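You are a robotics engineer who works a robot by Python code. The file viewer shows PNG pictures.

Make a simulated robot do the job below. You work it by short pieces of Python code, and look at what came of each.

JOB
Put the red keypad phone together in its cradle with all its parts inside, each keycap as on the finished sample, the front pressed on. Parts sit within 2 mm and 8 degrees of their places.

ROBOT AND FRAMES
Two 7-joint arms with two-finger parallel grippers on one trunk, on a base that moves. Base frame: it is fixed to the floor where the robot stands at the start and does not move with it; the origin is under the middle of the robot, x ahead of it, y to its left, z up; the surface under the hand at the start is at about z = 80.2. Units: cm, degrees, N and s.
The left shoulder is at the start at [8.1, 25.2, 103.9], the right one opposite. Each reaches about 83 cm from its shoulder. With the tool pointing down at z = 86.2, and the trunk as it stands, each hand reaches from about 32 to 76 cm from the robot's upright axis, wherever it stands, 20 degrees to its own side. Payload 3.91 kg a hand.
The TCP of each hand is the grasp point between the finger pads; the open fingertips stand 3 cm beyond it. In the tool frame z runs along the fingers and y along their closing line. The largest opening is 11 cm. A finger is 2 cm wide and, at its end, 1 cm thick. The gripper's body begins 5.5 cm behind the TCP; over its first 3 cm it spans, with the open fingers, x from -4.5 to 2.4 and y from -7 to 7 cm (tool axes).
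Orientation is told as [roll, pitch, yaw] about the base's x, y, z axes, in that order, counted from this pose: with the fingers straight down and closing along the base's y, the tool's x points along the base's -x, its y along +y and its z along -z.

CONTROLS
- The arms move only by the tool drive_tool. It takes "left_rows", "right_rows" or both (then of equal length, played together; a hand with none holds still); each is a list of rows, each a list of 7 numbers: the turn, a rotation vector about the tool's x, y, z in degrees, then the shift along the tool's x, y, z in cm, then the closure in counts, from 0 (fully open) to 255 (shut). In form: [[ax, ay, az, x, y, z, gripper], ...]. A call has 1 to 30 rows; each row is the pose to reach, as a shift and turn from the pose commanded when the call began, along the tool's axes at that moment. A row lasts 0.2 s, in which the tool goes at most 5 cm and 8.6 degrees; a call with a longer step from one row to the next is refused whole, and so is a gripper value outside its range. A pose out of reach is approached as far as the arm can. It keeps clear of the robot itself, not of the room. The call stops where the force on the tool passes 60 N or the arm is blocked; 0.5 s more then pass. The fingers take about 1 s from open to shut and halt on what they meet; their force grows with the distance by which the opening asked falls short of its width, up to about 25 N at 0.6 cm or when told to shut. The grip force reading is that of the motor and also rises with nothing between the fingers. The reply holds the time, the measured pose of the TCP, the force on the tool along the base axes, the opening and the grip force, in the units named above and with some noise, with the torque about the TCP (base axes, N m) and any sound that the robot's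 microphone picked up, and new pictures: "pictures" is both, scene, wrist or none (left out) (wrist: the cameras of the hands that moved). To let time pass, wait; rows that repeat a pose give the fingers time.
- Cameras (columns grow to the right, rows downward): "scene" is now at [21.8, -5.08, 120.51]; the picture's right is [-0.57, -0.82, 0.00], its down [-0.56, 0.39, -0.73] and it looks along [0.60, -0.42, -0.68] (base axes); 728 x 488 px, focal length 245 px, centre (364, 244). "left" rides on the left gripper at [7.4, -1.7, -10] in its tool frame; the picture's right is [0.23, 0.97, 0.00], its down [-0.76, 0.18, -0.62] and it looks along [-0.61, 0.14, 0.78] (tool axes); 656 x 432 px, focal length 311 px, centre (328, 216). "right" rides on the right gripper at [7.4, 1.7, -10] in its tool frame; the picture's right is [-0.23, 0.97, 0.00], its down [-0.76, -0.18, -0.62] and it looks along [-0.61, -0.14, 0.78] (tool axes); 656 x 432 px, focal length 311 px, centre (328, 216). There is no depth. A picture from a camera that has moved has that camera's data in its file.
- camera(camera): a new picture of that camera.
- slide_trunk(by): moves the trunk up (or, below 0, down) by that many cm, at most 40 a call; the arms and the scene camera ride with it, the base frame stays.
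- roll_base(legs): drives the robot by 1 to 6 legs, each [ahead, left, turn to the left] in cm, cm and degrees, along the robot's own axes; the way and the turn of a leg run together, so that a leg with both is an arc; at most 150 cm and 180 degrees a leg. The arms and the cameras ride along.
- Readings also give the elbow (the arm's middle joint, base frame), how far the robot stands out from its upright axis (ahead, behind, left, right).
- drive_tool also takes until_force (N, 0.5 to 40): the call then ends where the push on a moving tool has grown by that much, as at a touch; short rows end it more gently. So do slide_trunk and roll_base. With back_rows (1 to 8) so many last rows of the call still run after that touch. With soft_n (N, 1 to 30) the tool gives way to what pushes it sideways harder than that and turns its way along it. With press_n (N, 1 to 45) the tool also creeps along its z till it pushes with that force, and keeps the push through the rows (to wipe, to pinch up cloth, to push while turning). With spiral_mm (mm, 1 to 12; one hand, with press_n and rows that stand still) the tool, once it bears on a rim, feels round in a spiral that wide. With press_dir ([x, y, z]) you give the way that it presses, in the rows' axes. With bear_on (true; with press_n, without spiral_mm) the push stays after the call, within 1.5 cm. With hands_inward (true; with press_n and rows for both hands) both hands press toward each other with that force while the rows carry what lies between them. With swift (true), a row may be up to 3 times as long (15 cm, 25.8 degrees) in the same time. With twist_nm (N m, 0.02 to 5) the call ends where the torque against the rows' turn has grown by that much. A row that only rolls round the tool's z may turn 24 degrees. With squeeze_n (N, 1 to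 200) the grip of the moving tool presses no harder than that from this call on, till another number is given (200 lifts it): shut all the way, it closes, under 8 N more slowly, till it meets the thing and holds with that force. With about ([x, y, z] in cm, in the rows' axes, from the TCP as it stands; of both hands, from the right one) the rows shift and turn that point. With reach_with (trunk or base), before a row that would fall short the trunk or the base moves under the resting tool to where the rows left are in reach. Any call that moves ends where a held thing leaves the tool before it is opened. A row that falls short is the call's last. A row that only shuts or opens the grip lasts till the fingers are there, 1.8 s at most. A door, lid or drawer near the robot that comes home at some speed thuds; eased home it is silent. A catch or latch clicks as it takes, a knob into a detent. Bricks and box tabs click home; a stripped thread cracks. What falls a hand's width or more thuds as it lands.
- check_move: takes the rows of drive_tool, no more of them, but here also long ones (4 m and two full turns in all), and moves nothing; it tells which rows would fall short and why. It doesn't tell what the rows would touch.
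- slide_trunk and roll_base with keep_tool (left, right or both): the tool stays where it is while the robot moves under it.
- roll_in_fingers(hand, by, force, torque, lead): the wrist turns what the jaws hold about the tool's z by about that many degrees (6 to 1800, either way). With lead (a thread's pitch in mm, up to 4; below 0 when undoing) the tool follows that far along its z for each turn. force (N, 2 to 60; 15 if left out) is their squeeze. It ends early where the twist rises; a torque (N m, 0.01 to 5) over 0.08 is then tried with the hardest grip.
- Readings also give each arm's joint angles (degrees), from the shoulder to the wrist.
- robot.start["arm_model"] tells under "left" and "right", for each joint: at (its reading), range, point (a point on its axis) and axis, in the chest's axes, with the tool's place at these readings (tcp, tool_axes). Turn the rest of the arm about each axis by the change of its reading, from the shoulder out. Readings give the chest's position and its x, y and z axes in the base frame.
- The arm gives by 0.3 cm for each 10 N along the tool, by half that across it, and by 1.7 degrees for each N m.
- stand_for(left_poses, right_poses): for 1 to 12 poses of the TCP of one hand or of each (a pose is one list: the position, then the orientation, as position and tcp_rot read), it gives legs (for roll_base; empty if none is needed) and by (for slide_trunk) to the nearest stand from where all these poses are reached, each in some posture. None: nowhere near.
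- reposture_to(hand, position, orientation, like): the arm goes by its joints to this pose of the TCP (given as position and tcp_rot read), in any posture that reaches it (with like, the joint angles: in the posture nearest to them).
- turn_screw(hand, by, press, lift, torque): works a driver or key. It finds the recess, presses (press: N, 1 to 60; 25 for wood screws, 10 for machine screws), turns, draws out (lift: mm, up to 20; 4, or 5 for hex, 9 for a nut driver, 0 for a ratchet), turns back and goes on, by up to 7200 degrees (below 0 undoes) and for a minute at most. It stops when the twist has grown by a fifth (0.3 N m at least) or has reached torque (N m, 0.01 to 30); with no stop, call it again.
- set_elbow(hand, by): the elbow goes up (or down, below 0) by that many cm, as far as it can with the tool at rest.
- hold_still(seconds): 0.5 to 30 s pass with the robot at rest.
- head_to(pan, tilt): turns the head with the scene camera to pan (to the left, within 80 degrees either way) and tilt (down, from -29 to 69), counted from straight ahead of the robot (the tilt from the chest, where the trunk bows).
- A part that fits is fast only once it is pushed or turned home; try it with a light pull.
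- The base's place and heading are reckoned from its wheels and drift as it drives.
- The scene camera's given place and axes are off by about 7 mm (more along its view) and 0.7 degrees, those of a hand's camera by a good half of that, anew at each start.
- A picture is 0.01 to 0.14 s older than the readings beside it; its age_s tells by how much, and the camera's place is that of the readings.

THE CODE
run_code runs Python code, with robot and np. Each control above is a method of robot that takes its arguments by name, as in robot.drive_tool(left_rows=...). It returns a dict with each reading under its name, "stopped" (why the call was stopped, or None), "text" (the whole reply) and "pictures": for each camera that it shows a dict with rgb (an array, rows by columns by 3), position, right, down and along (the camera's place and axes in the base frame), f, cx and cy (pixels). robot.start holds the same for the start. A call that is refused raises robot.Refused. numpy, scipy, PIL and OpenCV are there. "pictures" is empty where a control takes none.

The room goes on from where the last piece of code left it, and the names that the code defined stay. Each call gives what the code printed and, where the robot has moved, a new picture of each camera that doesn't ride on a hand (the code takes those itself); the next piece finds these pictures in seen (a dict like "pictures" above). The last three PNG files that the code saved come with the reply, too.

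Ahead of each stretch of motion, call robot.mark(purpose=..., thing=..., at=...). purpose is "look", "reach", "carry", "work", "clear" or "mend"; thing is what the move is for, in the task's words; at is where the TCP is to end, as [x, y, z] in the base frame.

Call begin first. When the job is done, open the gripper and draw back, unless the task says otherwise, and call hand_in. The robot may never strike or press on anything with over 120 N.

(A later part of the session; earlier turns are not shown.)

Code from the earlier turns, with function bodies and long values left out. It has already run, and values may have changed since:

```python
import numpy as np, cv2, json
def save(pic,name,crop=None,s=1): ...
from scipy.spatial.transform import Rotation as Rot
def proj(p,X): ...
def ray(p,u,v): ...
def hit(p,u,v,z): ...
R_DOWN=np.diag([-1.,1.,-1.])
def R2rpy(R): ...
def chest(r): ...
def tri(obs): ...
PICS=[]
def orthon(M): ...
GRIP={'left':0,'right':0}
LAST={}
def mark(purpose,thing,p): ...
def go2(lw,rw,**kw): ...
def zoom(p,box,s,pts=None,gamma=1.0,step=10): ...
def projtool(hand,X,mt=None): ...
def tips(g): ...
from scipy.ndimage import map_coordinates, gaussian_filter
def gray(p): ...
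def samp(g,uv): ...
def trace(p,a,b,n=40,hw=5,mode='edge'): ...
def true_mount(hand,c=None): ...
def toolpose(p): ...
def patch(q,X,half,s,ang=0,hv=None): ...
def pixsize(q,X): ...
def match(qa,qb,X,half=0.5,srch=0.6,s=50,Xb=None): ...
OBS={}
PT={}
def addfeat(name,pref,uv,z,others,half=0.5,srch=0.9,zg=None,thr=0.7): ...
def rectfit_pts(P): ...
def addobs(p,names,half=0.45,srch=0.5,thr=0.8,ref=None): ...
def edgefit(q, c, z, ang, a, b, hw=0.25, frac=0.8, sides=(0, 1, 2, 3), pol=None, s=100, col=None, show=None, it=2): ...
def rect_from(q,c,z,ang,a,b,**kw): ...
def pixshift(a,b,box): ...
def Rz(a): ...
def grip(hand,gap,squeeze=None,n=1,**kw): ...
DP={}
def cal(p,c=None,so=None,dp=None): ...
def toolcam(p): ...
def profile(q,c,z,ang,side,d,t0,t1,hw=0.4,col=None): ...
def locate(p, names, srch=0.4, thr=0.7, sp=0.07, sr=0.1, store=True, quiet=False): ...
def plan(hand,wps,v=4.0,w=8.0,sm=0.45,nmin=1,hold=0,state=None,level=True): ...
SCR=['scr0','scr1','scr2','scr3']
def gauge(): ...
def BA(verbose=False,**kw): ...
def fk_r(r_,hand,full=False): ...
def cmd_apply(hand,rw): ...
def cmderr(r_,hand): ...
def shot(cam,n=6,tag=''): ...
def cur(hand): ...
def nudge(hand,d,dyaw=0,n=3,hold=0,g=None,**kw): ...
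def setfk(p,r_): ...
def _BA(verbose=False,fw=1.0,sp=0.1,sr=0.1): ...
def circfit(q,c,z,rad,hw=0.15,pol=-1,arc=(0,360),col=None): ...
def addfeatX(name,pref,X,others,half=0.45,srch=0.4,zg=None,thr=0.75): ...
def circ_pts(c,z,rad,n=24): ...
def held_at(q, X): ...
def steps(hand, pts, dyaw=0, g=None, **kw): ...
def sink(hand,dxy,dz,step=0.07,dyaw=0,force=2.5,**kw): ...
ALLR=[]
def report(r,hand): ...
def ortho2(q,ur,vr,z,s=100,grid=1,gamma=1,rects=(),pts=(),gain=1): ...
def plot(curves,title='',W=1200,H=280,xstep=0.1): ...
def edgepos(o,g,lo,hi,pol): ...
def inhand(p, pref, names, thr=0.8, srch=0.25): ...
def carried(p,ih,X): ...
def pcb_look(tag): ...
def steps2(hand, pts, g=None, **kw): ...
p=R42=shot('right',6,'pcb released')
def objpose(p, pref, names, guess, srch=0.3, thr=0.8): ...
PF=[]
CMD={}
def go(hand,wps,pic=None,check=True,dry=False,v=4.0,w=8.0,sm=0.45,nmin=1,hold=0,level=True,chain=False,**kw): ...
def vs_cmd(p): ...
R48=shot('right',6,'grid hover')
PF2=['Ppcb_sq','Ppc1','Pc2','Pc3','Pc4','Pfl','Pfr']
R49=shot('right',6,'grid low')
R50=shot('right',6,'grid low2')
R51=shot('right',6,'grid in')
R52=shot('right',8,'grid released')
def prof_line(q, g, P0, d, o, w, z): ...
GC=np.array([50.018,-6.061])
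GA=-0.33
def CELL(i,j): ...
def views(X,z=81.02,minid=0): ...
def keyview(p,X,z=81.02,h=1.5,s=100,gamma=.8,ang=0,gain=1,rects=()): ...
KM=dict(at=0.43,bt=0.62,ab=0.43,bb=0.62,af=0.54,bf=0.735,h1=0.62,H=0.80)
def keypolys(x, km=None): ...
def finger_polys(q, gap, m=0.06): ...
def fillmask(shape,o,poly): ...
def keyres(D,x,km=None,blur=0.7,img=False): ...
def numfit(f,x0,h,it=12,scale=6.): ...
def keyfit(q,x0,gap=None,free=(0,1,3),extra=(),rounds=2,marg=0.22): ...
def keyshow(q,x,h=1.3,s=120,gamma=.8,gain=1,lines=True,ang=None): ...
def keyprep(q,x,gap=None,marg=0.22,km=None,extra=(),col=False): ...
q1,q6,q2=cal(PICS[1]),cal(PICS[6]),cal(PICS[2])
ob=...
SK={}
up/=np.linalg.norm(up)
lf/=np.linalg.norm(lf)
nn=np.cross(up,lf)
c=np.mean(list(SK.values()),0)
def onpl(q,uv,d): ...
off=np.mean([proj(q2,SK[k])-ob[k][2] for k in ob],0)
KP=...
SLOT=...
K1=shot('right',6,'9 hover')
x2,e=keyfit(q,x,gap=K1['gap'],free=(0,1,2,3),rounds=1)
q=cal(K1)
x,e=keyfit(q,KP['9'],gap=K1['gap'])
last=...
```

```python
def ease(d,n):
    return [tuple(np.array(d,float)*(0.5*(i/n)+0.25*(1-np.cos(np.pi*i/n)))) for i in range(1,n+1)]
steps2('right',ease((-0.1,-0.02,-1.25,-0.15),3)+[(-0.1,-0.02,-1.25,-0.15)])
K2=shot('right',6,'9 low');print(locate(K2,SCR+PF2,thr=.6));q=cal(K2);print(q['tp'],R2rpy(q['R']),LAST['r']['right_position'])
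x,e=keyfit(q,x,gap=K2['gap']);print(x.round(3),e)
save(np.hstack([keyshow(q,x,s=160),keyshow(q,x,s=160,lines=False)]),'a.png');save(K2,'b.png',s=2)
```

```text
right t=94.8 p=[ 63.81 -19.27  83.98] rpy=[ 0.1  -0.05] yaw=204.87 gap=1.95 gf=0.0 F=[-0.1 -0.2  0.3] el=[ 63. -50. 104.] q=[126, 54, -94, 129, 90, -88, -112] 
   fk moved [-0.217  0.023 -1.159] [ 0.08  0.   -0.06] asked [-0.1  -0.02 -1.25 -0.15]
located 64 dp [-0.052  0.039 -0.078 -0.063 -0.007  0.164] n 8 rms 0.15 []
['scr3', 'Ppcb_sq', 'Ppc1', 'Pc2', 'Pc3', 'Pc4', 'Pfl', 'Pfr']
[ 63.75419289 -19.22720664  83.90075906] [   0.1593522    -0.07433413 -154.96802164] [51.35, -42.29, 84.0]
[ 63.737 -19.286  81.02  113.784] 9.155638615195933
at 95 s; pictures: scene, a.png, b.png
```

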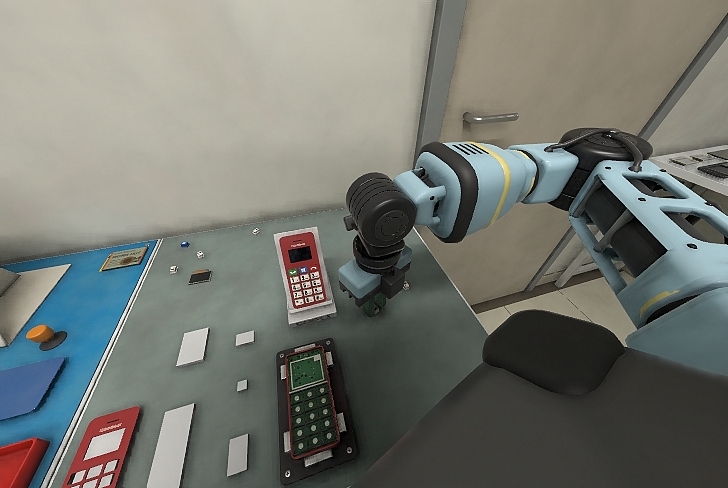

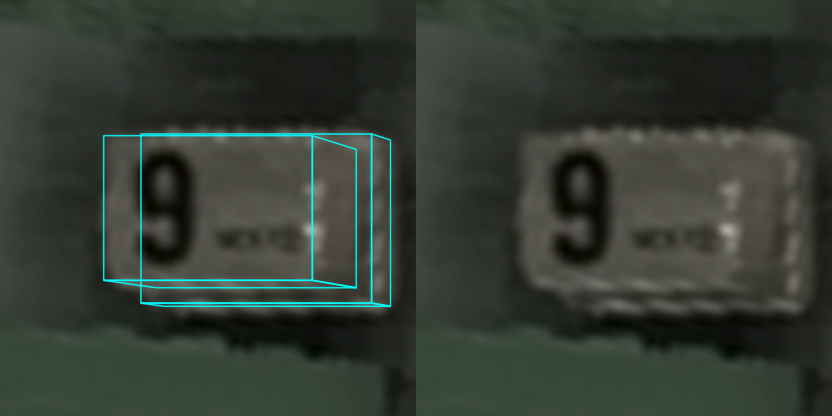

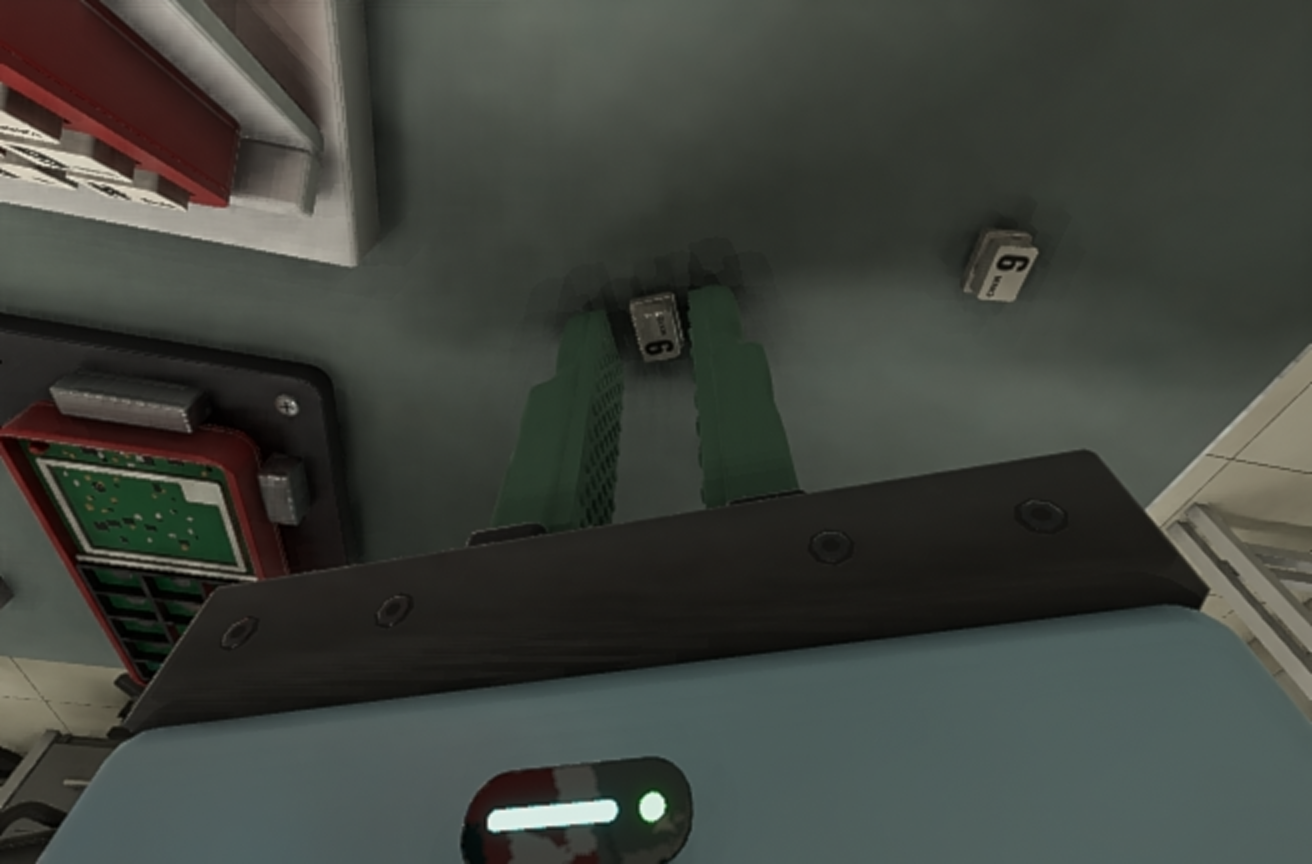

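```python
def close_on(hand,dz=0,sq=8):
    p0,R=cur(hand);d=(R.T@np.array([0,0,dz])).round(4).tolist();rows=([[0,0,0,*d,GRIP[hand]]] if dz else [])+[[0,0,0,*d,255]]
    r=robot.drive_tool(**{hand+'_rows':rows},squeeze_n=sq);GRIP[hand]=255;report(r,hand);print('   fk moved',(cur(hand)[0]-p0).round(3));return r
close_on('right',-0.1,8)
K3=shot('right',8,'9 held');print(locate(K3,SCR+PF2,thr=.6));q=cal(K3);print(q['tp'],R2rpy(q['R']))
x3,e=keyfit(q,x,gap=K3['gap']+0.05);print(x3.round(3),e)
def in_tool(q,x):
    X=R_DOWN@q['R'].T@(np.array(x[:3])-q['tp']);return np.r_[X,(x[3]-R2rpy(q['R'])[2]+180)%360-180]
print(in_tool(q,x3).round(3),in_tool(cal(K2),x).round(3))
save(np.hstack([keyshow(q,x3,s=160,gain=1.6),keyshow(q,x3,s=160,lines=False,gain=1.6)]),'a.png');save(zoom(K3,(280,110,380,220),8,gamma=.7),'b.png')
```

```text
right t=95.9 p=[ 63.81 -19.27  83.98] rpy=[ 0.1  -0.05] yaw=204.87 gap=0.87 gf=8.3 F=[-0.3  1.1  1. ] el=[ 63. -50. 104.] q=[126, 54, -94, 129, 90, -88, -112] 
   fk moved [-0.    -0.002 -0.   ]
located 65 dp [-0.051  0.048 -0.083 -0.06   0.004  0.163] n 8 rms 0.18 []
['scr3', 'Ppcb_sq', 'Ppc1', 'Pc2', 'Pc3', 'Pc4', 'Pfl', 'Pfr']
[ 63.75454264 -19.22003283  83.89535698] [   0.1521046    -0.08241898 -154.97112146]
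[ 63.641 -19.11   81.02  115.782] 4.918270020900226
[  0.053  -0.155  -2.875 -89.247] [  0.037   0.037  -2.881 -91.248]
at 96 s; pictures: scene, a.png, b.png
```

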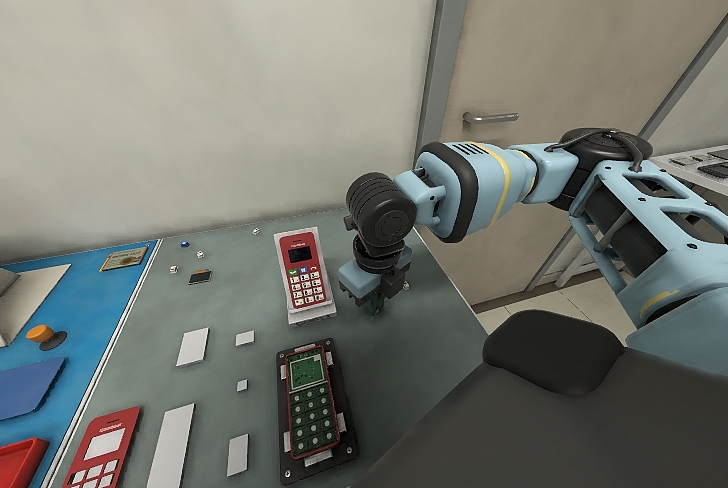

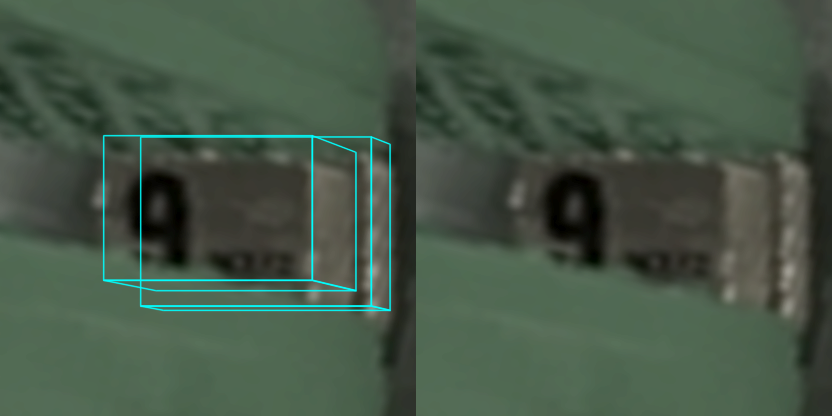

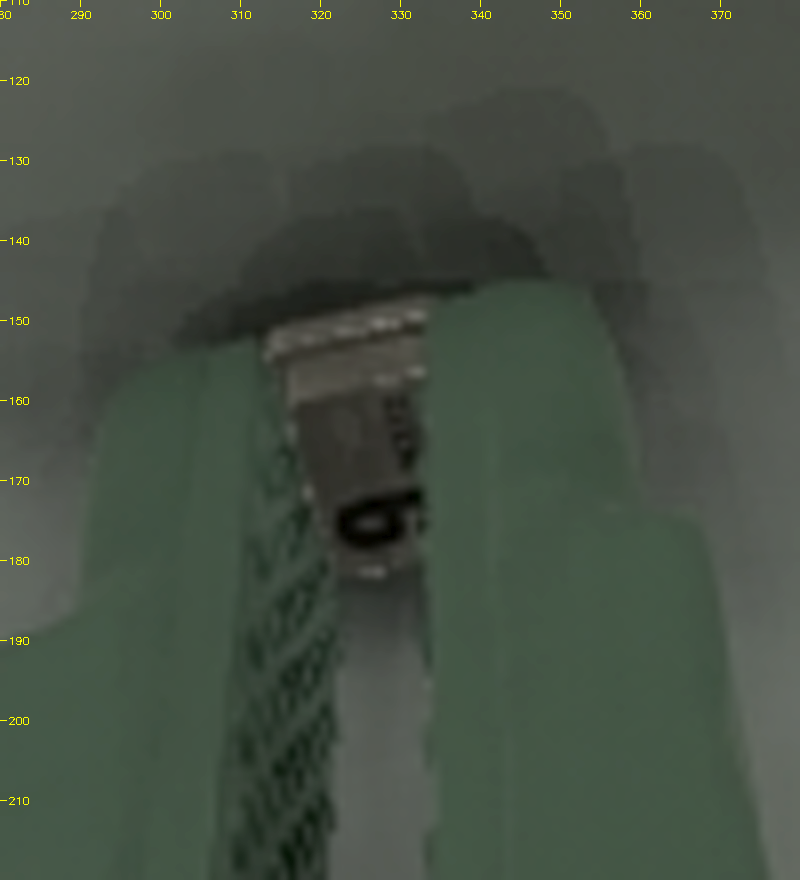

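```python
Y,c=match(toolcam(K2),toolcam(K3),np.array([0.25,-0.1,-2.878]),0.33,0.25);print('shift on closing',None if Y is None else (Y-[0.25,-0.1,-2.878]).round(3),c)
xt=np.array([0.04,0,-2.878,-90.]);t=toolcam(K3);t['tp']=np.zeros(3);t['R']=R_DOWN
xt2,e=keyfit(t,xt,gap=0.95,free=(0,),rounds=1);print(xt2,e)
HK=xt.copy();HK[0]=(0.037+(Y[0]-0.25) if Y is not None else 0.04);print(HK)
def tcp_for(name,HK,du=0,dv=0):
    yaw=(GA-HK[3]);c=CELL(*SLOT[name])+[du,dv];return c-(Rz(yaw)@np.r_[HK[:2],0])[:2],yaw
P,yw=tcp_for('9',HK);print(P,yw)
mark('carry','keycap 9',(P[0],P[1],85.95))
r=go('right',[(63.75,-19.22,85.2,None,None,1.5),(62.5,-18.3,87.6,190,None),(P[0]+1.6,P[1]-0.6,87.6,yw,None),(P[0]+0.6,P[1],86.95,yw,None,1.0),(P[0]+0.25,P[1],86.6,yw,None,0.14)],pic=K3)
K4=shot('right',6,'9 over');print(locate(K4,SCR+PF2+['ris_s','ris_b'],thr=.6));q=cal(K4);print(q['tp'],R2rpy(q['R']))
kb=held_at(q,(HK[0],HK[1],HK[2]-0.8));print('key bottom',kb.round(3),'cell',CELL(3,2).round(3))
save(K4,'b.png',s=2);save(zoom(K4,(280,110,380,220),8,gamma=.7),'a.png')
```

```text
shift on closing [ 0.059 -0.054  0.   ] 0.9270771145820618
[  0.06440996   0.          -2.878      -90.        ] 4.98296253146359
[  0.09557222   0.          -2.878      -90.        ]
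[48.68553624 -7.87392789] 89.67
right t=100.8 p=[48.96 -7.84 86.22] rpy=[0.24 0.21] yaw=89.51 gap=0.87 gf=8.0 F=[ 0.1 -0.2  0.9] el=[ 67. -33. 109.] q=[135, 23, -95, 136, 97, -82, 41] 
located 66 dp [-0.014  0.113  0.154  0.06   0.085  0.108] n 9 rms 0.19 []
['scr1', 'scr3', 'Ppcb_sq', 'Ppc1', 'Pc2', 'Pc3', 'Pc4', 'Pfl', 'Pfr']
[48.94373804 -7.72350929 86.3777948 ] [ 0.32264423  0.14814032 89.62041183]
key bottom [48.924 -7.637 82.7  ] cell [48.686 -7.778]
at 101 s; pictures: scene, b.png, a.png
```

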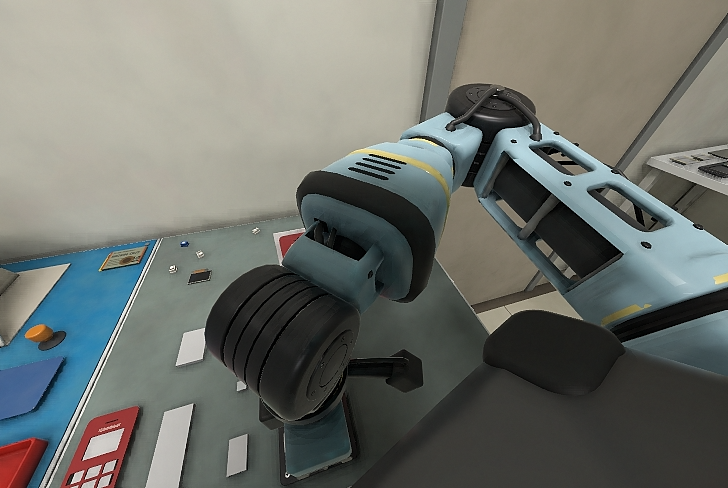

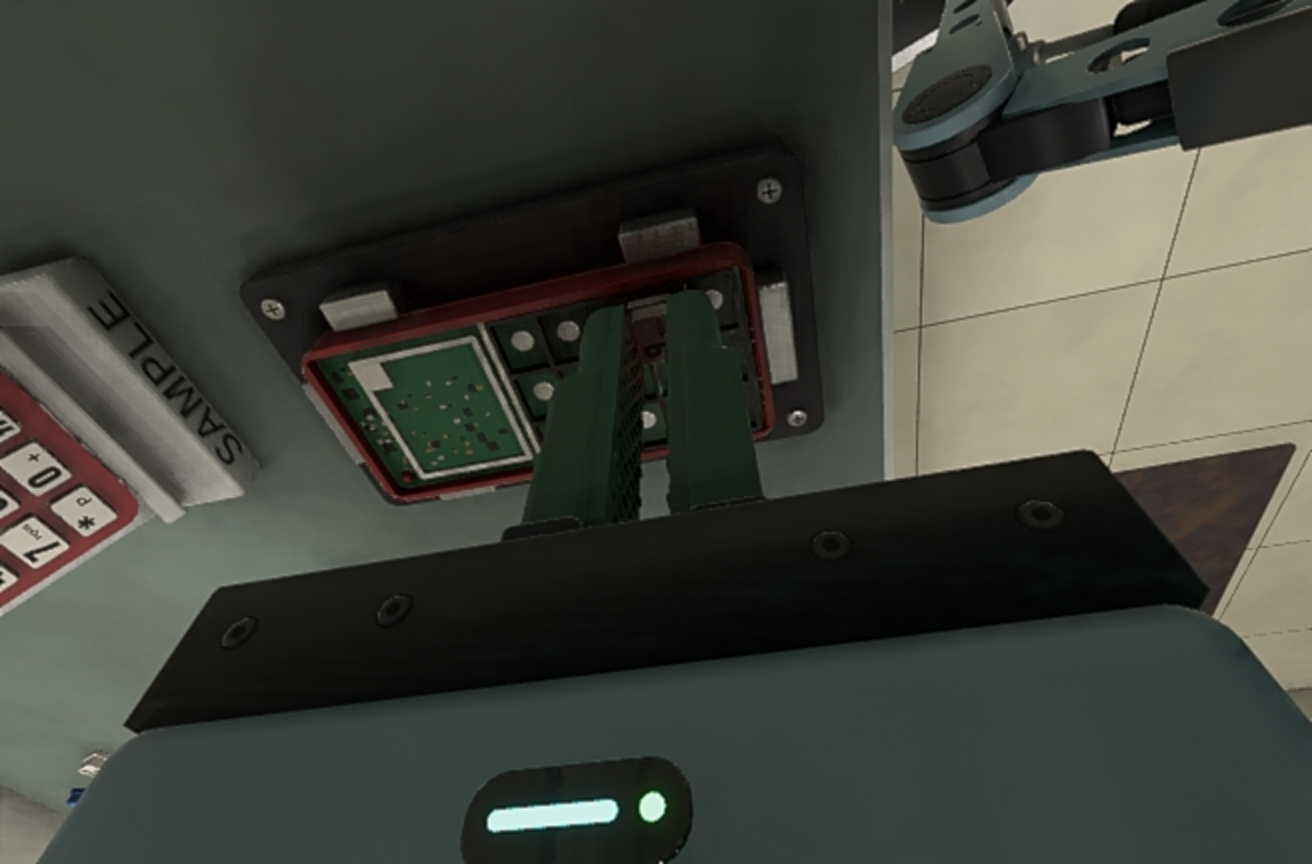

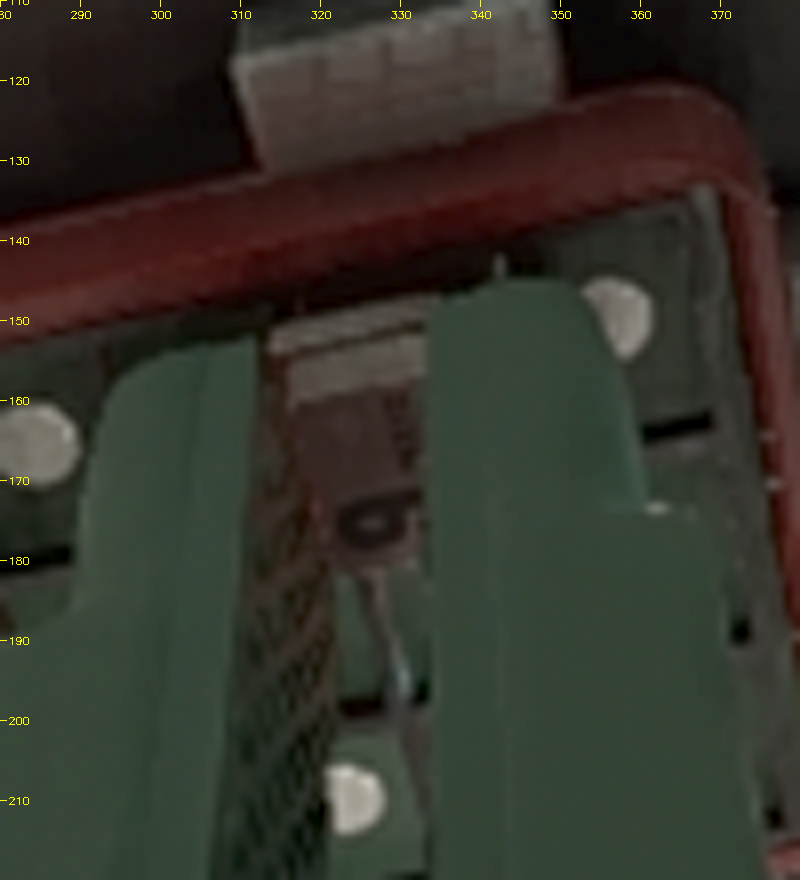

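```python
HK=np.array([0.08,0,-2.86,-90.])
CLOG=[]
def cmd_steps(hand,pts,g=None,**kw):
    r=steps2(hand,pts,g,**kw);d=pts[-1];c=CMD[hand]
    if not r['stopped']: CMD[hand]=(c[0]+np.array(d[:3],float),Rot.from_rotvec([d[4] if len(d)>4 else 0,d[5] if len(d)>5 else 0,d[3]],degrees=True).as_matrix()@c[1])
    return r
PHF=SCR+PF2+['ris_s','ris_b']
def look_key(hand,name,tag='',n=6):
    p=shot(hand,n,name+' '+tag);u=locate(p,PHF,thr=.6);q=cal(p);kb=held_at(q,(HK[0],HK[1],HK[2]-0.8));c=CELL(*SLOT[name])
    e=np.r_[c-kb[:2],82.51-kb[2]];print('  tcp',q['tp'].round(3),R2rpy(q['R']).round(2),'| to cell',e.round(3),'dyaw %.2f'%((GA-HK[3]-R2rpy(q['R'])[2]+180)%360-180),'| tcp-cmd',(q['tp']-CMD[hand][0]).round(3))
    CLOG.append((hand,p['id'],q['tp'].copy(),CMD[hand][0].copy(),np.array(LAST['r'][hand+'_joint angles'])))
    return p,e
def lin(d,n): return [tuple(np.array(d,float)*i/n) for i in range(1,n+1)]
print(cal(K4)['tp']-CMD['right'][0],LAST['r']['right_joint angles'])
cmd_steps('right',lin((-0.238,-0.12,-0.04,0),4))
K5,e=look_key('right','9');print(LAST['r']['right_joint angles'])
save(zoom(K5,(280,110,380,220),8,gamma=.7),'a.png')
```

```text
[ 0.00825022  0.1504311  -0.22224835] [134.9, 22.7, -94.8, 135.9, 97.0, -82.4, 41.0]
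right t=101.8 p=[48.78 -8.04 86.49] rpy=[0.1  0.06] yaw=89.54 gap=0.87 gf=8.0 F=[-0.7 -0.2  0.8] el=[ 66. -33. 109.] q=[135, 23, -94, 136, 97, -82, 41] 
   fk moved [-0.179 -0.199  0.27 ] [ 0.15 -0.14  0.02] asked [-0.238 -0.12  -0.04   0.   ]
located 67 dp [-0.009  0.077  0.091  0.052  0.13   0.029] n 9 rms 0.19 []
  tcp [48.769 -7.958 86.584] [ 0.23  0.01 89.56] | to cell [-0.069  0.1   -0.414] dyaw 0.11 | tcp-cmd [0.072 0.036 0.024]
[135.2, 22.9, -94.4, 136.5, 97.3, -82.5, 41.4]
at 102 s; pictures: scene, a.png
```

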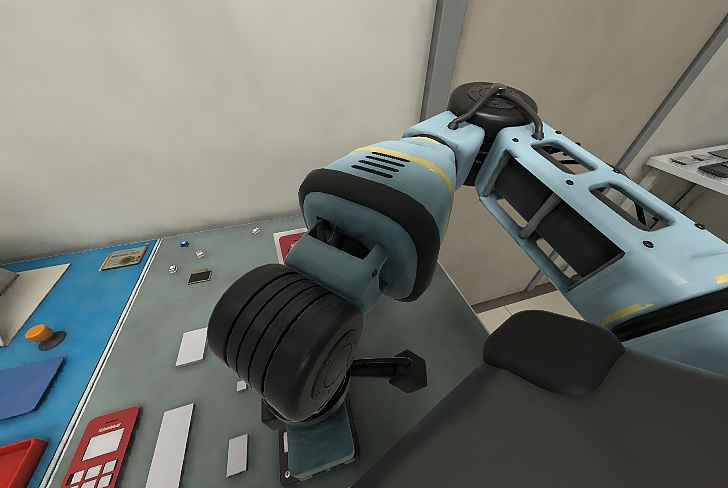

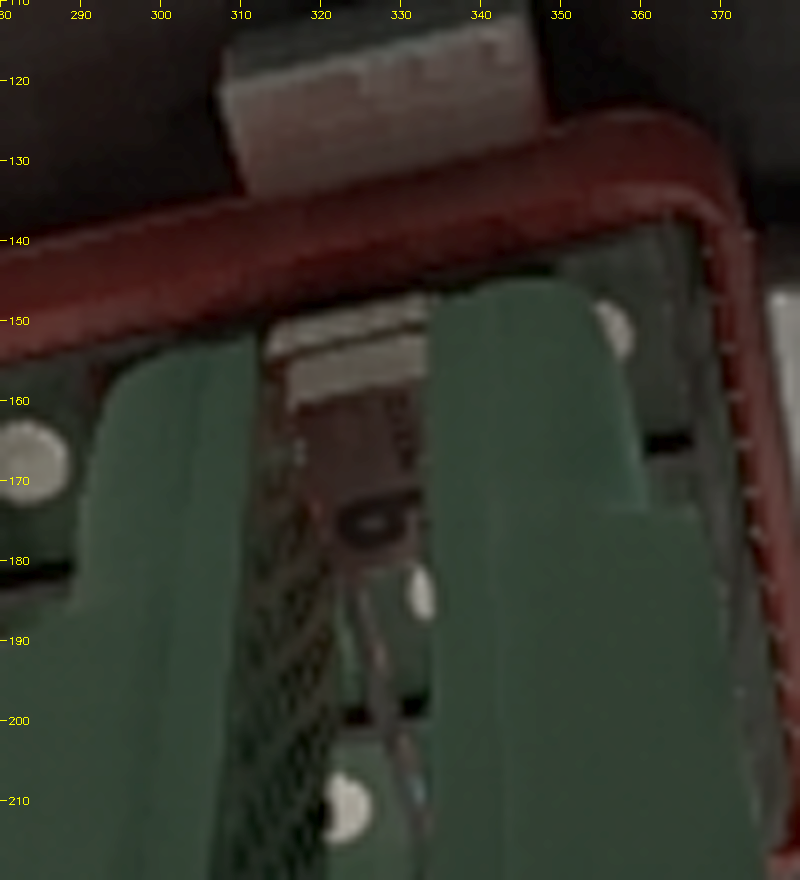

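```python
cmd_steps('right',[(-0.03,0.09,-0.28,0)])
K6,e=look_key('right','9');print(LAST['r']['right_joint angles'],LAST['r']['chest position'])
save(zoom(K6,(280,110,380,220),8,gamma=.7),'a.png')
```

```text
right t=102.3 p=[48.74 -8.02 86.15] rpy=[0.27 0.12] yaw=89.63 gap=0.87 gf=8.0 F=[-0.8  0.  -0.5] el=[ 66. -33. 109.] q=[135, 23, -95, 136, 97, -82, 41] 
   fk moved [-0.043  0.011 -0.344] [-0.06  0.17  0.09] asked [-0.03  0.09 -0.28  0.  ]
located 68 dp [ 0.043  0.054  0.133 -0.05   0.138  0.134] n 10 rms 0.67 [('ris_b', [1.5, -2.4])]
  tcp [48.778 -7.97  86.283] [ 0.41  0.17 89.76] | to cell [-0.066  0.122 -0.112] dyaw -0.09 | tcp-cmd [ 0.11  -0.066  0.002]
[134.8, 22.8, -94.8, 136.5, 96.8, -82.3, 41.4] [18.65, -18.26, 104.25]
at 102 s; pictures: scene, a.png
```

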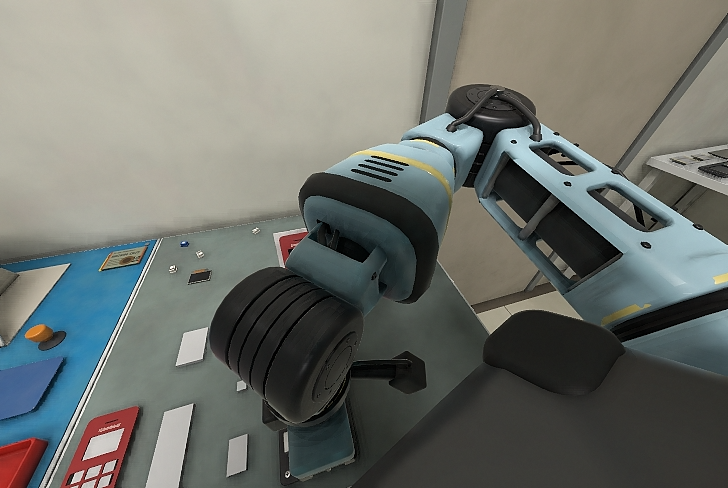

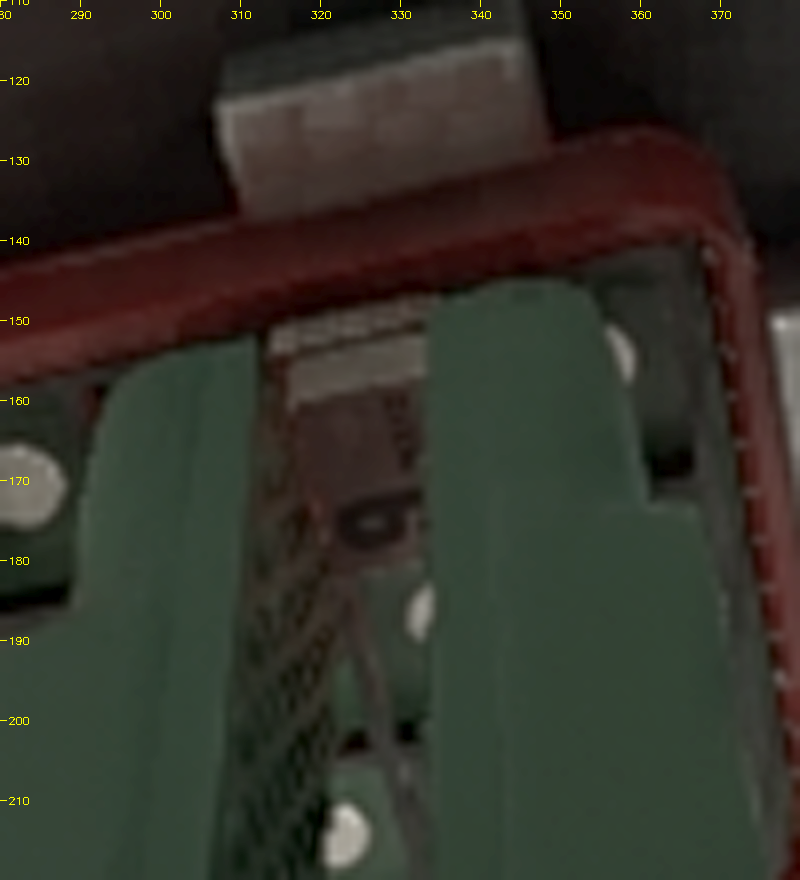

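```python
PHF=SCR+PF2+['ris_s']
OBS['ris_b'].pop(K6['id'],None)
locate(K6,PHF,thr=.6);print(cal(K6)['tp'],R2rpy(cal(K6)['R']))
p0,R,J=fk_r(LAST['r'],'right',True);np.set_printoptions(suppress=True,linewidth=170);print(J.round(3))
N=np.linalg.svd(J)[2][-1];print('null',N.round(2))
for a,b,ask in [(R48,R49,(0.16,0.03,-0.3,.1)),(R49,R50,(0.11,-0.05,-0.07,0)),(R50,R51,(-0.01,0,-0.25,0)),(K4,K5,(-0.238,-0.12,-0.04,0)),(K5,K6,(-0.03,0.09,-0.28,0))]:
    r_=dict(LAST['r']);r_['right_joint angles']=a['q'];_,_,J=fk_r(r_,'right',True);N=np.linalg.svd(J)[2][-1]
    dq=np.array(b['q'])-a['q'];da=np.linalg.pinv(J)@np.r_[ask[:3],0,0,ask[3]];qa,qb=cal(a),cal(b)
    mv=np.r_[qb['tp']-qa['tp'],Rot.from_matrix(qb['R']@qa['R'].T).as_rotvec(degrees=True)]
    print('ask',ask,'moved',mv.round(3),'\n   dq',dq.round(1),'asked',da.round(2),'null',round(dq@N,2),'diff',(dq-da-N*(dq@N)).round(2))
print(robot.start['arm_model']['right'])
```

```text
located 68 dp [0.044 0.066 0.12  0.053 0.109 0.019] n 9 rms 0.17 []
[48.77986433 -7.95759802 86.26924292] [ 0.37833722  0.06942751 89.64768487]
[[ 0.282  0.412 -0.051 -0.438 -0.248 -0.218  0.   ]
 [ 0.093 -0.205  0.336 -0.376 -0.216  0.25   0.   ]
 [ 0.386  0.063  0.452 -0.067  0.002  0.001 -0.   ]
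 [ 0.313  0.179  0.981 -0.172 -0.651  0.754 -0.005]
 [-0.95   0.059 -0.085  0.025  0.747  0.656 -0.002]
 [ 0.    -0.982  0.173  0.985 -0.133 -0.005 -1.   ]]
null [-0.6   0.05  0.51  0.   -0.19 -0.59  0.07]
ask (0.16, 0.03, -0.3, 0.1) moved [ 0.023  0.105 -0.272 -0.036 -0.025  0.008] 
   dq [-0.3 -0.2 -0.3 -0.2 -0.4  0.1  0. ] asked [-0.31  0.09 -0.38 -0.19 -0.53  0.14 -0.38] null 0.05 diff [ 0.04 -0.3   0.06 -0.01  0.14 -0.02  0.38]
ask (0.11, -0.05, -0.07, 0) moved [ 0.196 -0.067 -0.014  0.052  0.019 -0.053] 
   dq [ 0.   0.4  0.  -0.1  0.   0.  -0.4] asked [-0.07  0.2  -0.1  -0.02 -0.13  0.02 -0.22] null -0.01 diff [ 0.07  0.2   0.11 -0.08  0.12 -0.03 -0.18]
ask (-0.01, 0, -0.25, 0) moved [ 0.001  0.008 -0.235  0.048 -0.045  0.03 ] 
   dq [-0.3 -0.1 -0.2  0.1 -0.5  0.1  0.1] asked [-0.24 -0.04 -0.3   0.03 -0.43  0.15  0.07] null 0.13 diff [ 0.02 -0.07  0.04  0.07 -0.04  0.03  0.02]
ask (-0.238, -0.12, -0.04, 0) moved [-0.175 -0.234  0.206  0.138 -0.093 -0.056] 
   dq [ 0.3  0.2  0.4  0.6  0.3 -0.1  0.4] asked [ 0.   -0.09 -0.01  0.46 -0.07  0.08  0.55] null 0.06 diff [ 0.34  0.29  0.38  0.14  0.38 -0.14 -0.15]
ask (-0.03, 0.09, -0.28, 0) moved [ 0.011  0.    -0.315 -0.059  0.148  0.083] 
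   dq [-0.4 -0.1 -0.4  0.  -0.5  0.2  0. ] asked [-0.29 -0.24 -0.35 -0.08 -0.53  0.16  0.16] null 0.01 diff [-0.11  0.14 -0.05  0.08  0.03  0.04 -0.16]
{'at': [31.19, 124.03, 32.63, 115.7, 133.4, -97.3, 39.51], 'range': [[-66.0, 170.0], [-23.0, 147.0], [-147.0, 147.0], [2.0, 144.0], [-164.0, 164.0], [-115.0, 115.0], [-172.0, 172.0]], 'point': [[2.0, -18.2, 0.0], [2.0, -25.2, 0.0], [-0.89, -33.47, 4.78], [-6.18, -51.88, 18.39], [-0.76, -47.52, 25.95], [11.07, -34.33, 37.02], [14.12, -34.33, 32.44]], 'axis': [[0.0, -1.0, 0.0], [-0.8554, 0.0, -0.5179], [-0.2898, -0.8287, 0.4787], [-0.8227, 0.4713, 0.3178], [0.5664, 0.6313, 0.5298], [0.5296, -0.7713, 0.3529], [0.5544, -0.0002, -0.8323]], 'slides': [False, False, False, False, False, False, False], 'tcp': [21.61, -34.33, 21.21], 'tool_axes': [[-0.8323, -0.0003, -0.5544], [-0.0002, 1.0, -0.0003], [0.5544, -0.0002, -0.8323]]}
at 102 s; pictures: none, as the robot has not moved
```

```python
cmd_steps('right',[(-0.05,0.10,0.0,0)])
K7,e=look_key('right','9');print(LAST['r']['right_joint angles'],LAST['r']['chest position'])
```

```text
right t=103.0 p=[48.7  -7.84 86.15] rpy=[0.24 0.14] yaw=89.53 gap=0.87 gf=7.6 F=[ 0.1 -0.2 -0.3] el=[ 66. -33. 109.] q=[135, 22, -95, 136, 97, -82, 42] 
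   fk moved [-0.039  0.185 -0.004] [-0.01 -0.03 -0.1 ] asked [-0.05  0.1   0.    0.  ]
located 69 dp [0.018 0.098 0.108 0.046 0.071 0.108] n 9 rms 0.21 []
  tcp [48.714 -7.74  86.253] [ 0.31  0.09 89.64] | to cell [-0.008 -0.113 -0.083] dyaw 0.03 | tcp-cmd [ 0.096  0.064 -0.027]
[134.8, 22.4, -94.8, 136.2, 96.8, -82.3, 41.6] [18.64, -18.27, 104.25]
at 103 s; pictures: scene
```

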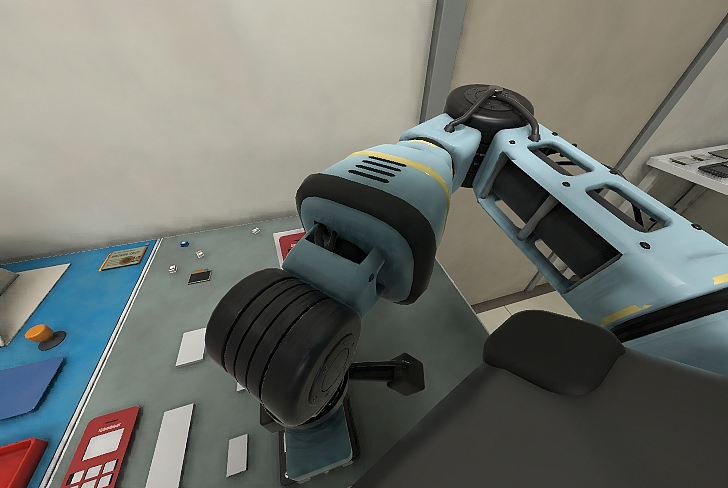

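```python
cmd_steps('right',[(0,0.22,0.0,0),(0.005,-0.10,0,0)])
K8,e=look_key('right','9');print(LAST['r']['right_joint angles'],LAST['r']['chest position'])
```

```text
right t=103.6 p=[48.69 -8.   86.14] rpy=[0.11 0.16] yaw=89.54 gap=0.87 gf=8.0 F=[ 0.3 -0.5  0.4] el=[ 67. -33. 109.] q=[135, 23, -95, 136, 97, -82, 42] 
   fk moved [-0.002 -0.158 -0.008] [-0.03 -0.12  0.01] asked [ 0.005 -0.1    0.     0.   ]
located 70 dp [-0.033  0.134  0.098  0.048  0.111  0.07 ] n 9 rms 0.24 [('scr1', [0.7, 0.0])]
  tcp [48.662 -7.863 86.236] [ 0.23  0.11 89.61] | to cell [ 0.038  0.012 -0.066] dyaw 0.06 | tcp-cmd [ 0.04   0.041 -0.044]
[134.8, 22.6, -94.8, 136.5, 96.7, -82.4, 41.7] [18.64, -18.27, 104.25]
at 104 s; pictures: scene
```

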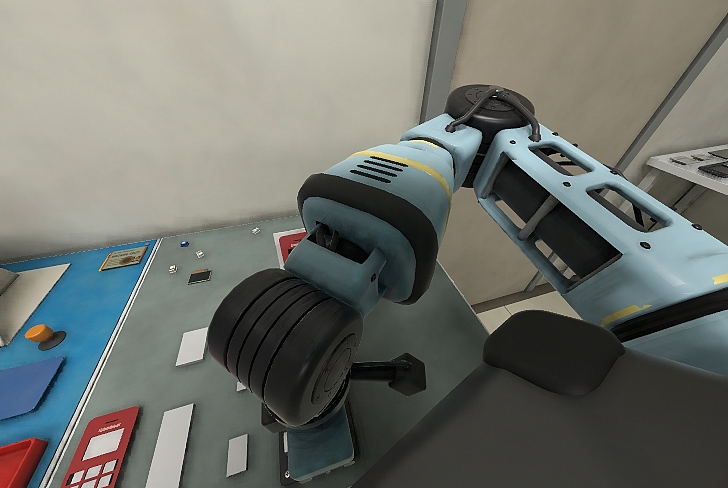

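```python
cmd_steps('right',[(0.03,0,-0.07*i,0) for i in range(1,7)],until_force=1.5)
K9,e=look_key('right','9');print(LAST['r']['right_joint angles'],LAST['r']['stopped'])
save(np.hstack([zoom(K8,(290,120,370,200),8,gamma=.7),zoom(K9,(290,120,370,200),8,gamma=.7)]),'a.png')
```

```text
right t=105.6 p=[48.8  -7.87 85.73] rpy=[0.22 0.17] yaw=89.55 gap=0.87 gf=8.2 F=[-0.4  0.4 -0.5] el=[ 67. -33. 109.] q=[134, 22, -95, 136, 96, -82, 42] stopped in row 6 (right hand): the force on the tool changed by as much as was asked; the commanded pose now l
   fk moved [ 0.109  0.129 -0.407] [-0.01  0.11  0.01] asked [ 0.03  0.   -0.42  0.  ]
located 71 dp [-0.003  0.119  0.141  0.046  0.04   0.049] n 9 rms 0.22 []
  tcp [48.8   -7.748 85.872] [ 0.26  0.13 89.6 ] | to cell [-0.098 -0.102  0.298] dyaw 0.07 | tcp-cmd [ 0.178  0.156 -0.408]
[134.3, 22.5, -95.3, 136.2, 96.0, -82.2, 41.5] stopped in row 6 (right hand): the force on the tool changed by as much as was asked; the commanded pose now lies on the row's line, as far along as the tool got
at 106 s; pictures: scene, a.png
```

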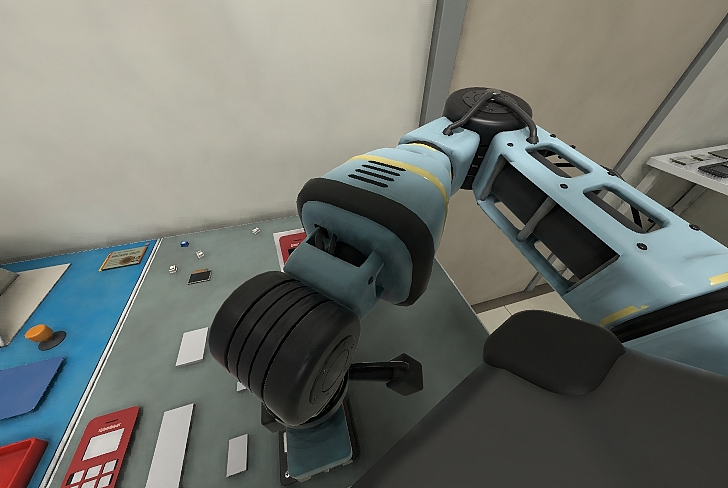

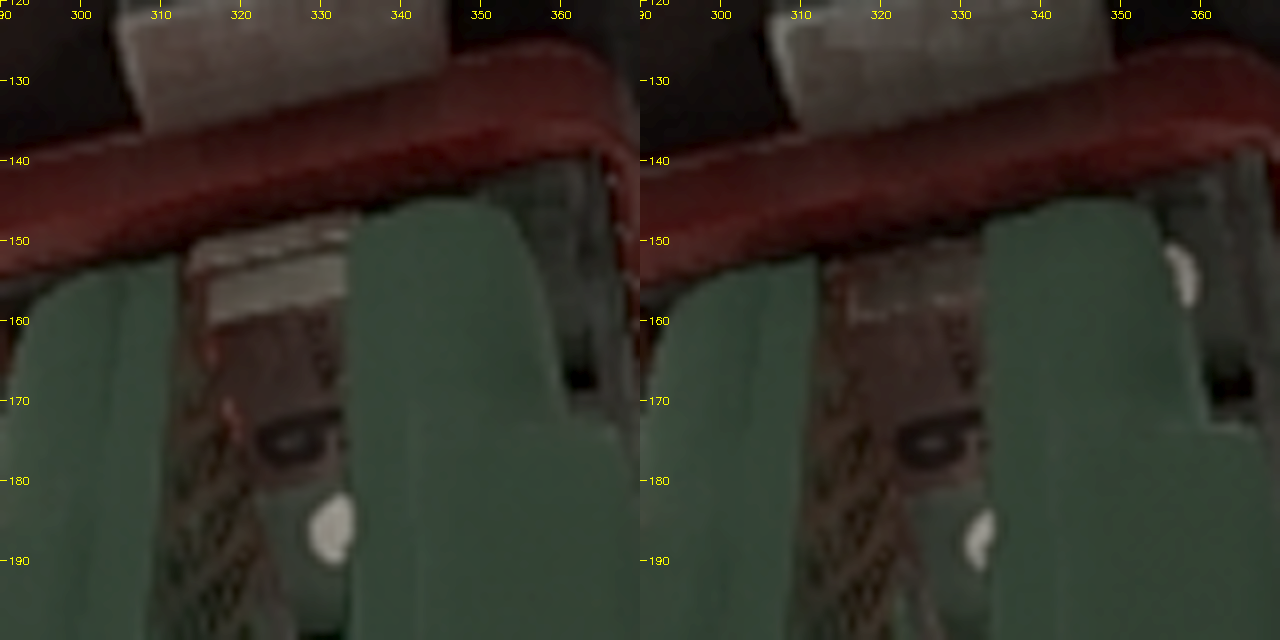

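```python
mark('clear','keycap 9',(48.8,-7.75,87.3))
grip('right',1.9)
K10=shot('right',8,'9 released');locate(K10,PHF,thr=.6);q=cal(K10)
x,e=keyfit(q,np.r_[CELL(3,2)+.05,83.03,0],gap=K10['gap'],marg=0.1);print(x.round(3),e,x[:2]-CELL(3,2))
save(np.hstack([keyshow(q,x,s=160,gain=1.6),keyshow(q,x,s=160,lines=False,gain=1.6)]),'a.png');save(ortho2(q,(45,58),(-10,-2),82.51,s=80,gamma=.55,gain=1.3,rects=[(*GC,GA,3.365,2.585)]),'b.png')
```

```text
right t=106.2 p=[48.8  -7.87 85.73] rpy=[0.22 0.17] yaw=89.55 gap=1.86 gf=0.0 F=[ 0.9  0.  -0.5] el=[ 67. -33. 109.] q=[134, 22, -95, 136, 96, -82, 42] 
   extra: {'right_mean force': [-0.07, -0.33, 0.04]}
located 72 dp [-0.008  0.123  0.131  0.061  0.047  0.048] n 8 rms 0.20 []
[48.792 -7.725 83.03  -0.474] 6.551414838678405 [0.10574638 0.05367067]
at 106 s; pictures: scene, a.png, b.png
```

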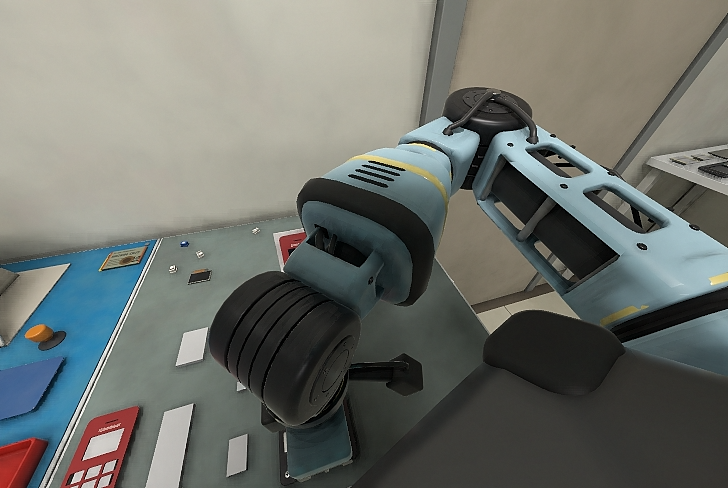

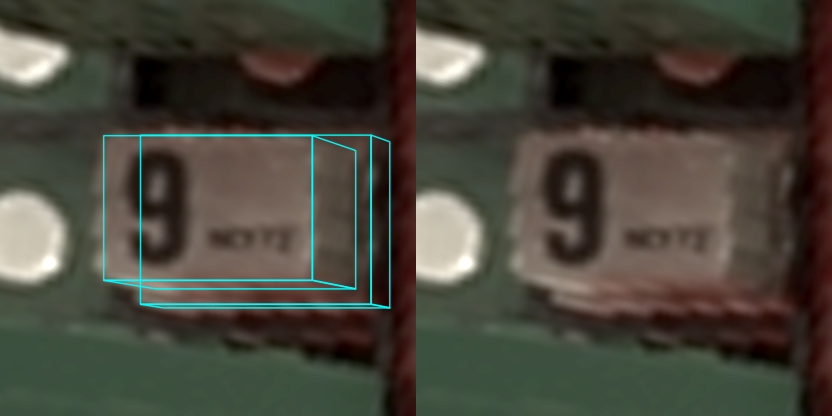

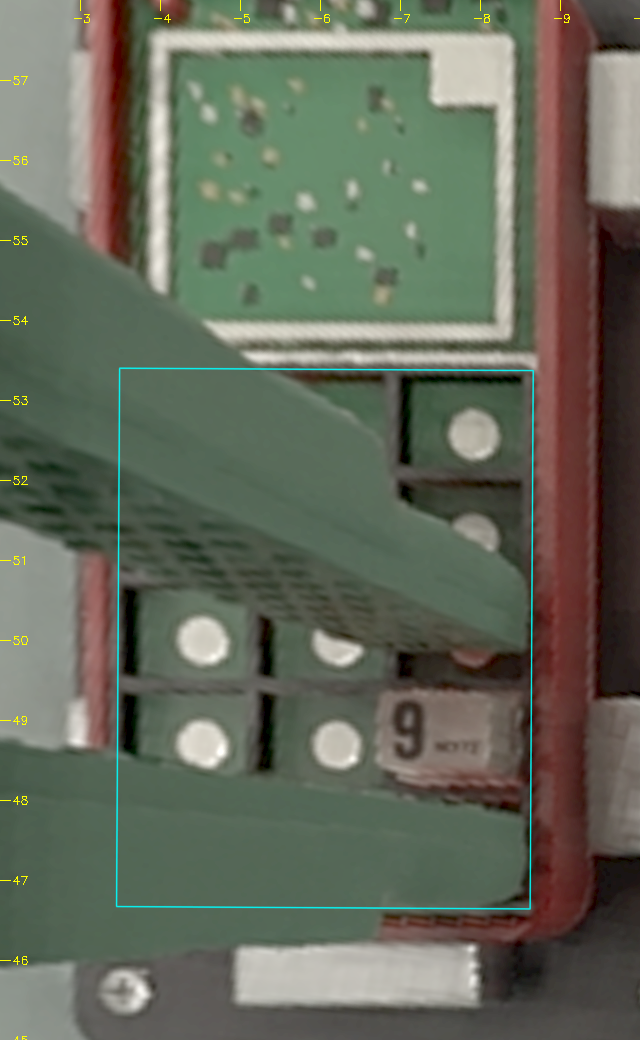

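```python
PLACED={'9':x.copy()}
def occl_mask(p,q,held=None,m=0.12):
    M=np.zeros(q['rgb'].shape[:2],np.uint8);gap=p['gap']
    for s_ in(1,-1):
        for (xx,y1,z0,z1) in((1.0,1.1,3.0,0.),(1.15,1.9,0.6,-6)):
            C=np.array([(x_,s_*y,z) for x_ in(-xx-m,xx+m) for y in(gap/2-m,gap/2+y1+m) for z in(z0+m,z1)])
            cv2.fillConvexPoly(M,np.round(cv2.convexHull(proj(q,C@q['R'].T+q['tp']).astype(np.float32))[:,0]).astype(np.int32),1)
    ks=list(PLACED.values())+([held] if held is not None else [])
    km={k:(v+0.04 if k[0] in 'ab' else v) for k,v in KM.items()}
    for x_ in ks:
        P=keypolys(x_,km);P=np.concatenate(P if x_ is held else P[5:])
        cv2.fillConvexPoly(M,np.round(cv2.convexHull(proj(q,P).astype(np.float32))[:,0]).astype(np.int32),1)
    Y,X=np.mgrid[:M.shape[0],:M.shape[1]]
    M[Y>(292-(X-110)*0.162 if p['cam']=='right' else 210+(X-130)*0.16)]=1
    return M
def gridfit(p,held=None,verbose=True):
    q=cal(p);M=occl_mask(p,q,held);g=gaussian_filter(p['rgb'].astype(float)@np.array([0.7,-0.8,0.9]),0.4);o=np.arange(-0.24,0.24,0.005);R=Rz(GA)[:2,:2];U=[];V=[]
    def one(P0,d):
        n=np.array([-d[1],d[0]]);P=P0[None,None]+o[None,:,None]*d+np.linspace(-.14,.14,7)[:,None,None]*n
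        uv=proj(q,np.concatenate([P,np.full(P.shape[:2]+(1,),82.51)],-1))
        if uv.min()<2 or uv[...,0].max()>653 or uv[...,1].max()>429 or M[uv[...,1].astype(int),uv[...,0].astype(int)].any(): return None
        pr=samp(g,uv).mean(0);k=pr.argmax()
        if not 15<k<len(o)-15: return None
        l,r_=pr[:k].min(),pr[k:].min()
        if pr[k]-max(l,r_)<6: return None
        a=k-np.argmax(pr[:k+1][::-1]<(pr[k]+l)/2);b=k+np.argmax(pr[k:]<(pr[k]+r_)/2)
        return (o[a]+o[b])/2,o[b]-o[a]
    for i in range(1,5):
        for j in range(3):
            for dv in(-.52,.52):
                L=np.array([(2.5-i)*1.322,(1-j)*1.725+dv]);e=one(GC+R@L,R[:,0])
                if e and e[1]<0.19: U.append((*L,*e))
    for j in(1,2):
        for i in range(5):
            for du in(-.3,.3):
                L=np.array([(2-i)*1.322+du,(1.5-j)*1.725]);e=one(GC+R@L,R[:,1])
                if e and e[1]<0.19: V.append((*L,*e))
    U=np.array(U).reshape(-1,4);V=np.array(V).reshape(-1,4)
    d=np.array([np.median(U[:,2]) if len(U) else 0,np.median(V[:,2]) if len(V) else 0])
    if verbose: print('  grid shift',d.round(3),'U',np.sort(U[:,2]).round(2),'V',[(round(a,1),round(b,2)) for a,b in V[:,[0,2]].tolist()])
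    return d
PL_=PLACED;PLACED={}
for p in(R52,K5,K7,K8): gridfit(p)
PLACED=PL_
for p in(K9,K10): gridfit(p)
```

```text
grid shift [-0.002  0.01 ] U [-0.02 -0.01 -0.01 -0.01 -0.01 -0.   -0.   -0.   -0.   -0.   -0.   -0.   -0.    0.    0.    0.    0.  ] V [(-1.6, 0.01), (-1.0, 0.03), (-2.3, 0.03), (2.3, 0.01), (2.9, 0.0), (1.0, -0.0), (-0.3, 0.0), (-1.6, 0.02), (-2.9, 0.01)]
  grid shift [0 0] U [] V []
  grid shift [0.065 0.043] U [0.07] V [(2.9, 0.04)]
  grid shift [0.06 0.04] U [0.06] V [(2.9, 0.04)]
  grid shift [0.095 0.   ] U [0.1] V []
  grid shift [0.075 0.   ] U [0.06 0.09] V []
at 106 s; pictures: none, as the robot has not moved
```

```python
def gridlines(im,q,ur,vr,s,z=82.51,gc=None):
    gc=GC if gc is None else gc;px=lambda X:(int(round(((vr[1]-X[1])*s-.5)*16)),int(round(((ur[1]-X[0])*s-.5)*16)));R=Rz(GA)[:2,:2]
    for i in range(6):
        for j in range(4):
            X=gc+R@np.array([(2.5-i)*1.322,(1.5-j)*1.725]);cv2.circle(im,px(X),32,(255,0,255),-1,cv2.LINE_AA,4)
    return im
ur,vr=(46,54),(-9,-3)
ims=[gridlines(ortho2(cal(p),ur,vr,82.51,s=110,gamma=.55,gain=1.5),cal(p),ur,vr,110) for p in(R52,K8,K10)]
save(np.hstack(ims[:2]),'a.png');save(ims[2],'b.png')
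for p in(K5,K8,K10):
    q=cal(p);out=[]
    for n in PF:
        if n.startswith('Pd'):
            Y,c=match(cal(R42),q,PT[n],0.38,0.2)
            if c>.85: out.append((n,(Y-PT[n])[:2].round(2).tolist()))
    print(out)
```

```text
[('Pd01', [0.0, -0.0]), ('Pd02', [0.0, -0.01]), ('Pd12', [-0.0, -0.01])]
[('Pd01', [0.0, -0.0]), ('Pd02', [0.01, -0.01]), ('Pd12', [0.0, -0.01])]
[('Pd02', [0.01, -0.01]), ('Pd20', [-0.01, -0.02]), ('Pd30', [0.0, -0.03]), ('Pd31', [-0.01, -0.02])]
at 106 s; pictures: a.png, b.png
```

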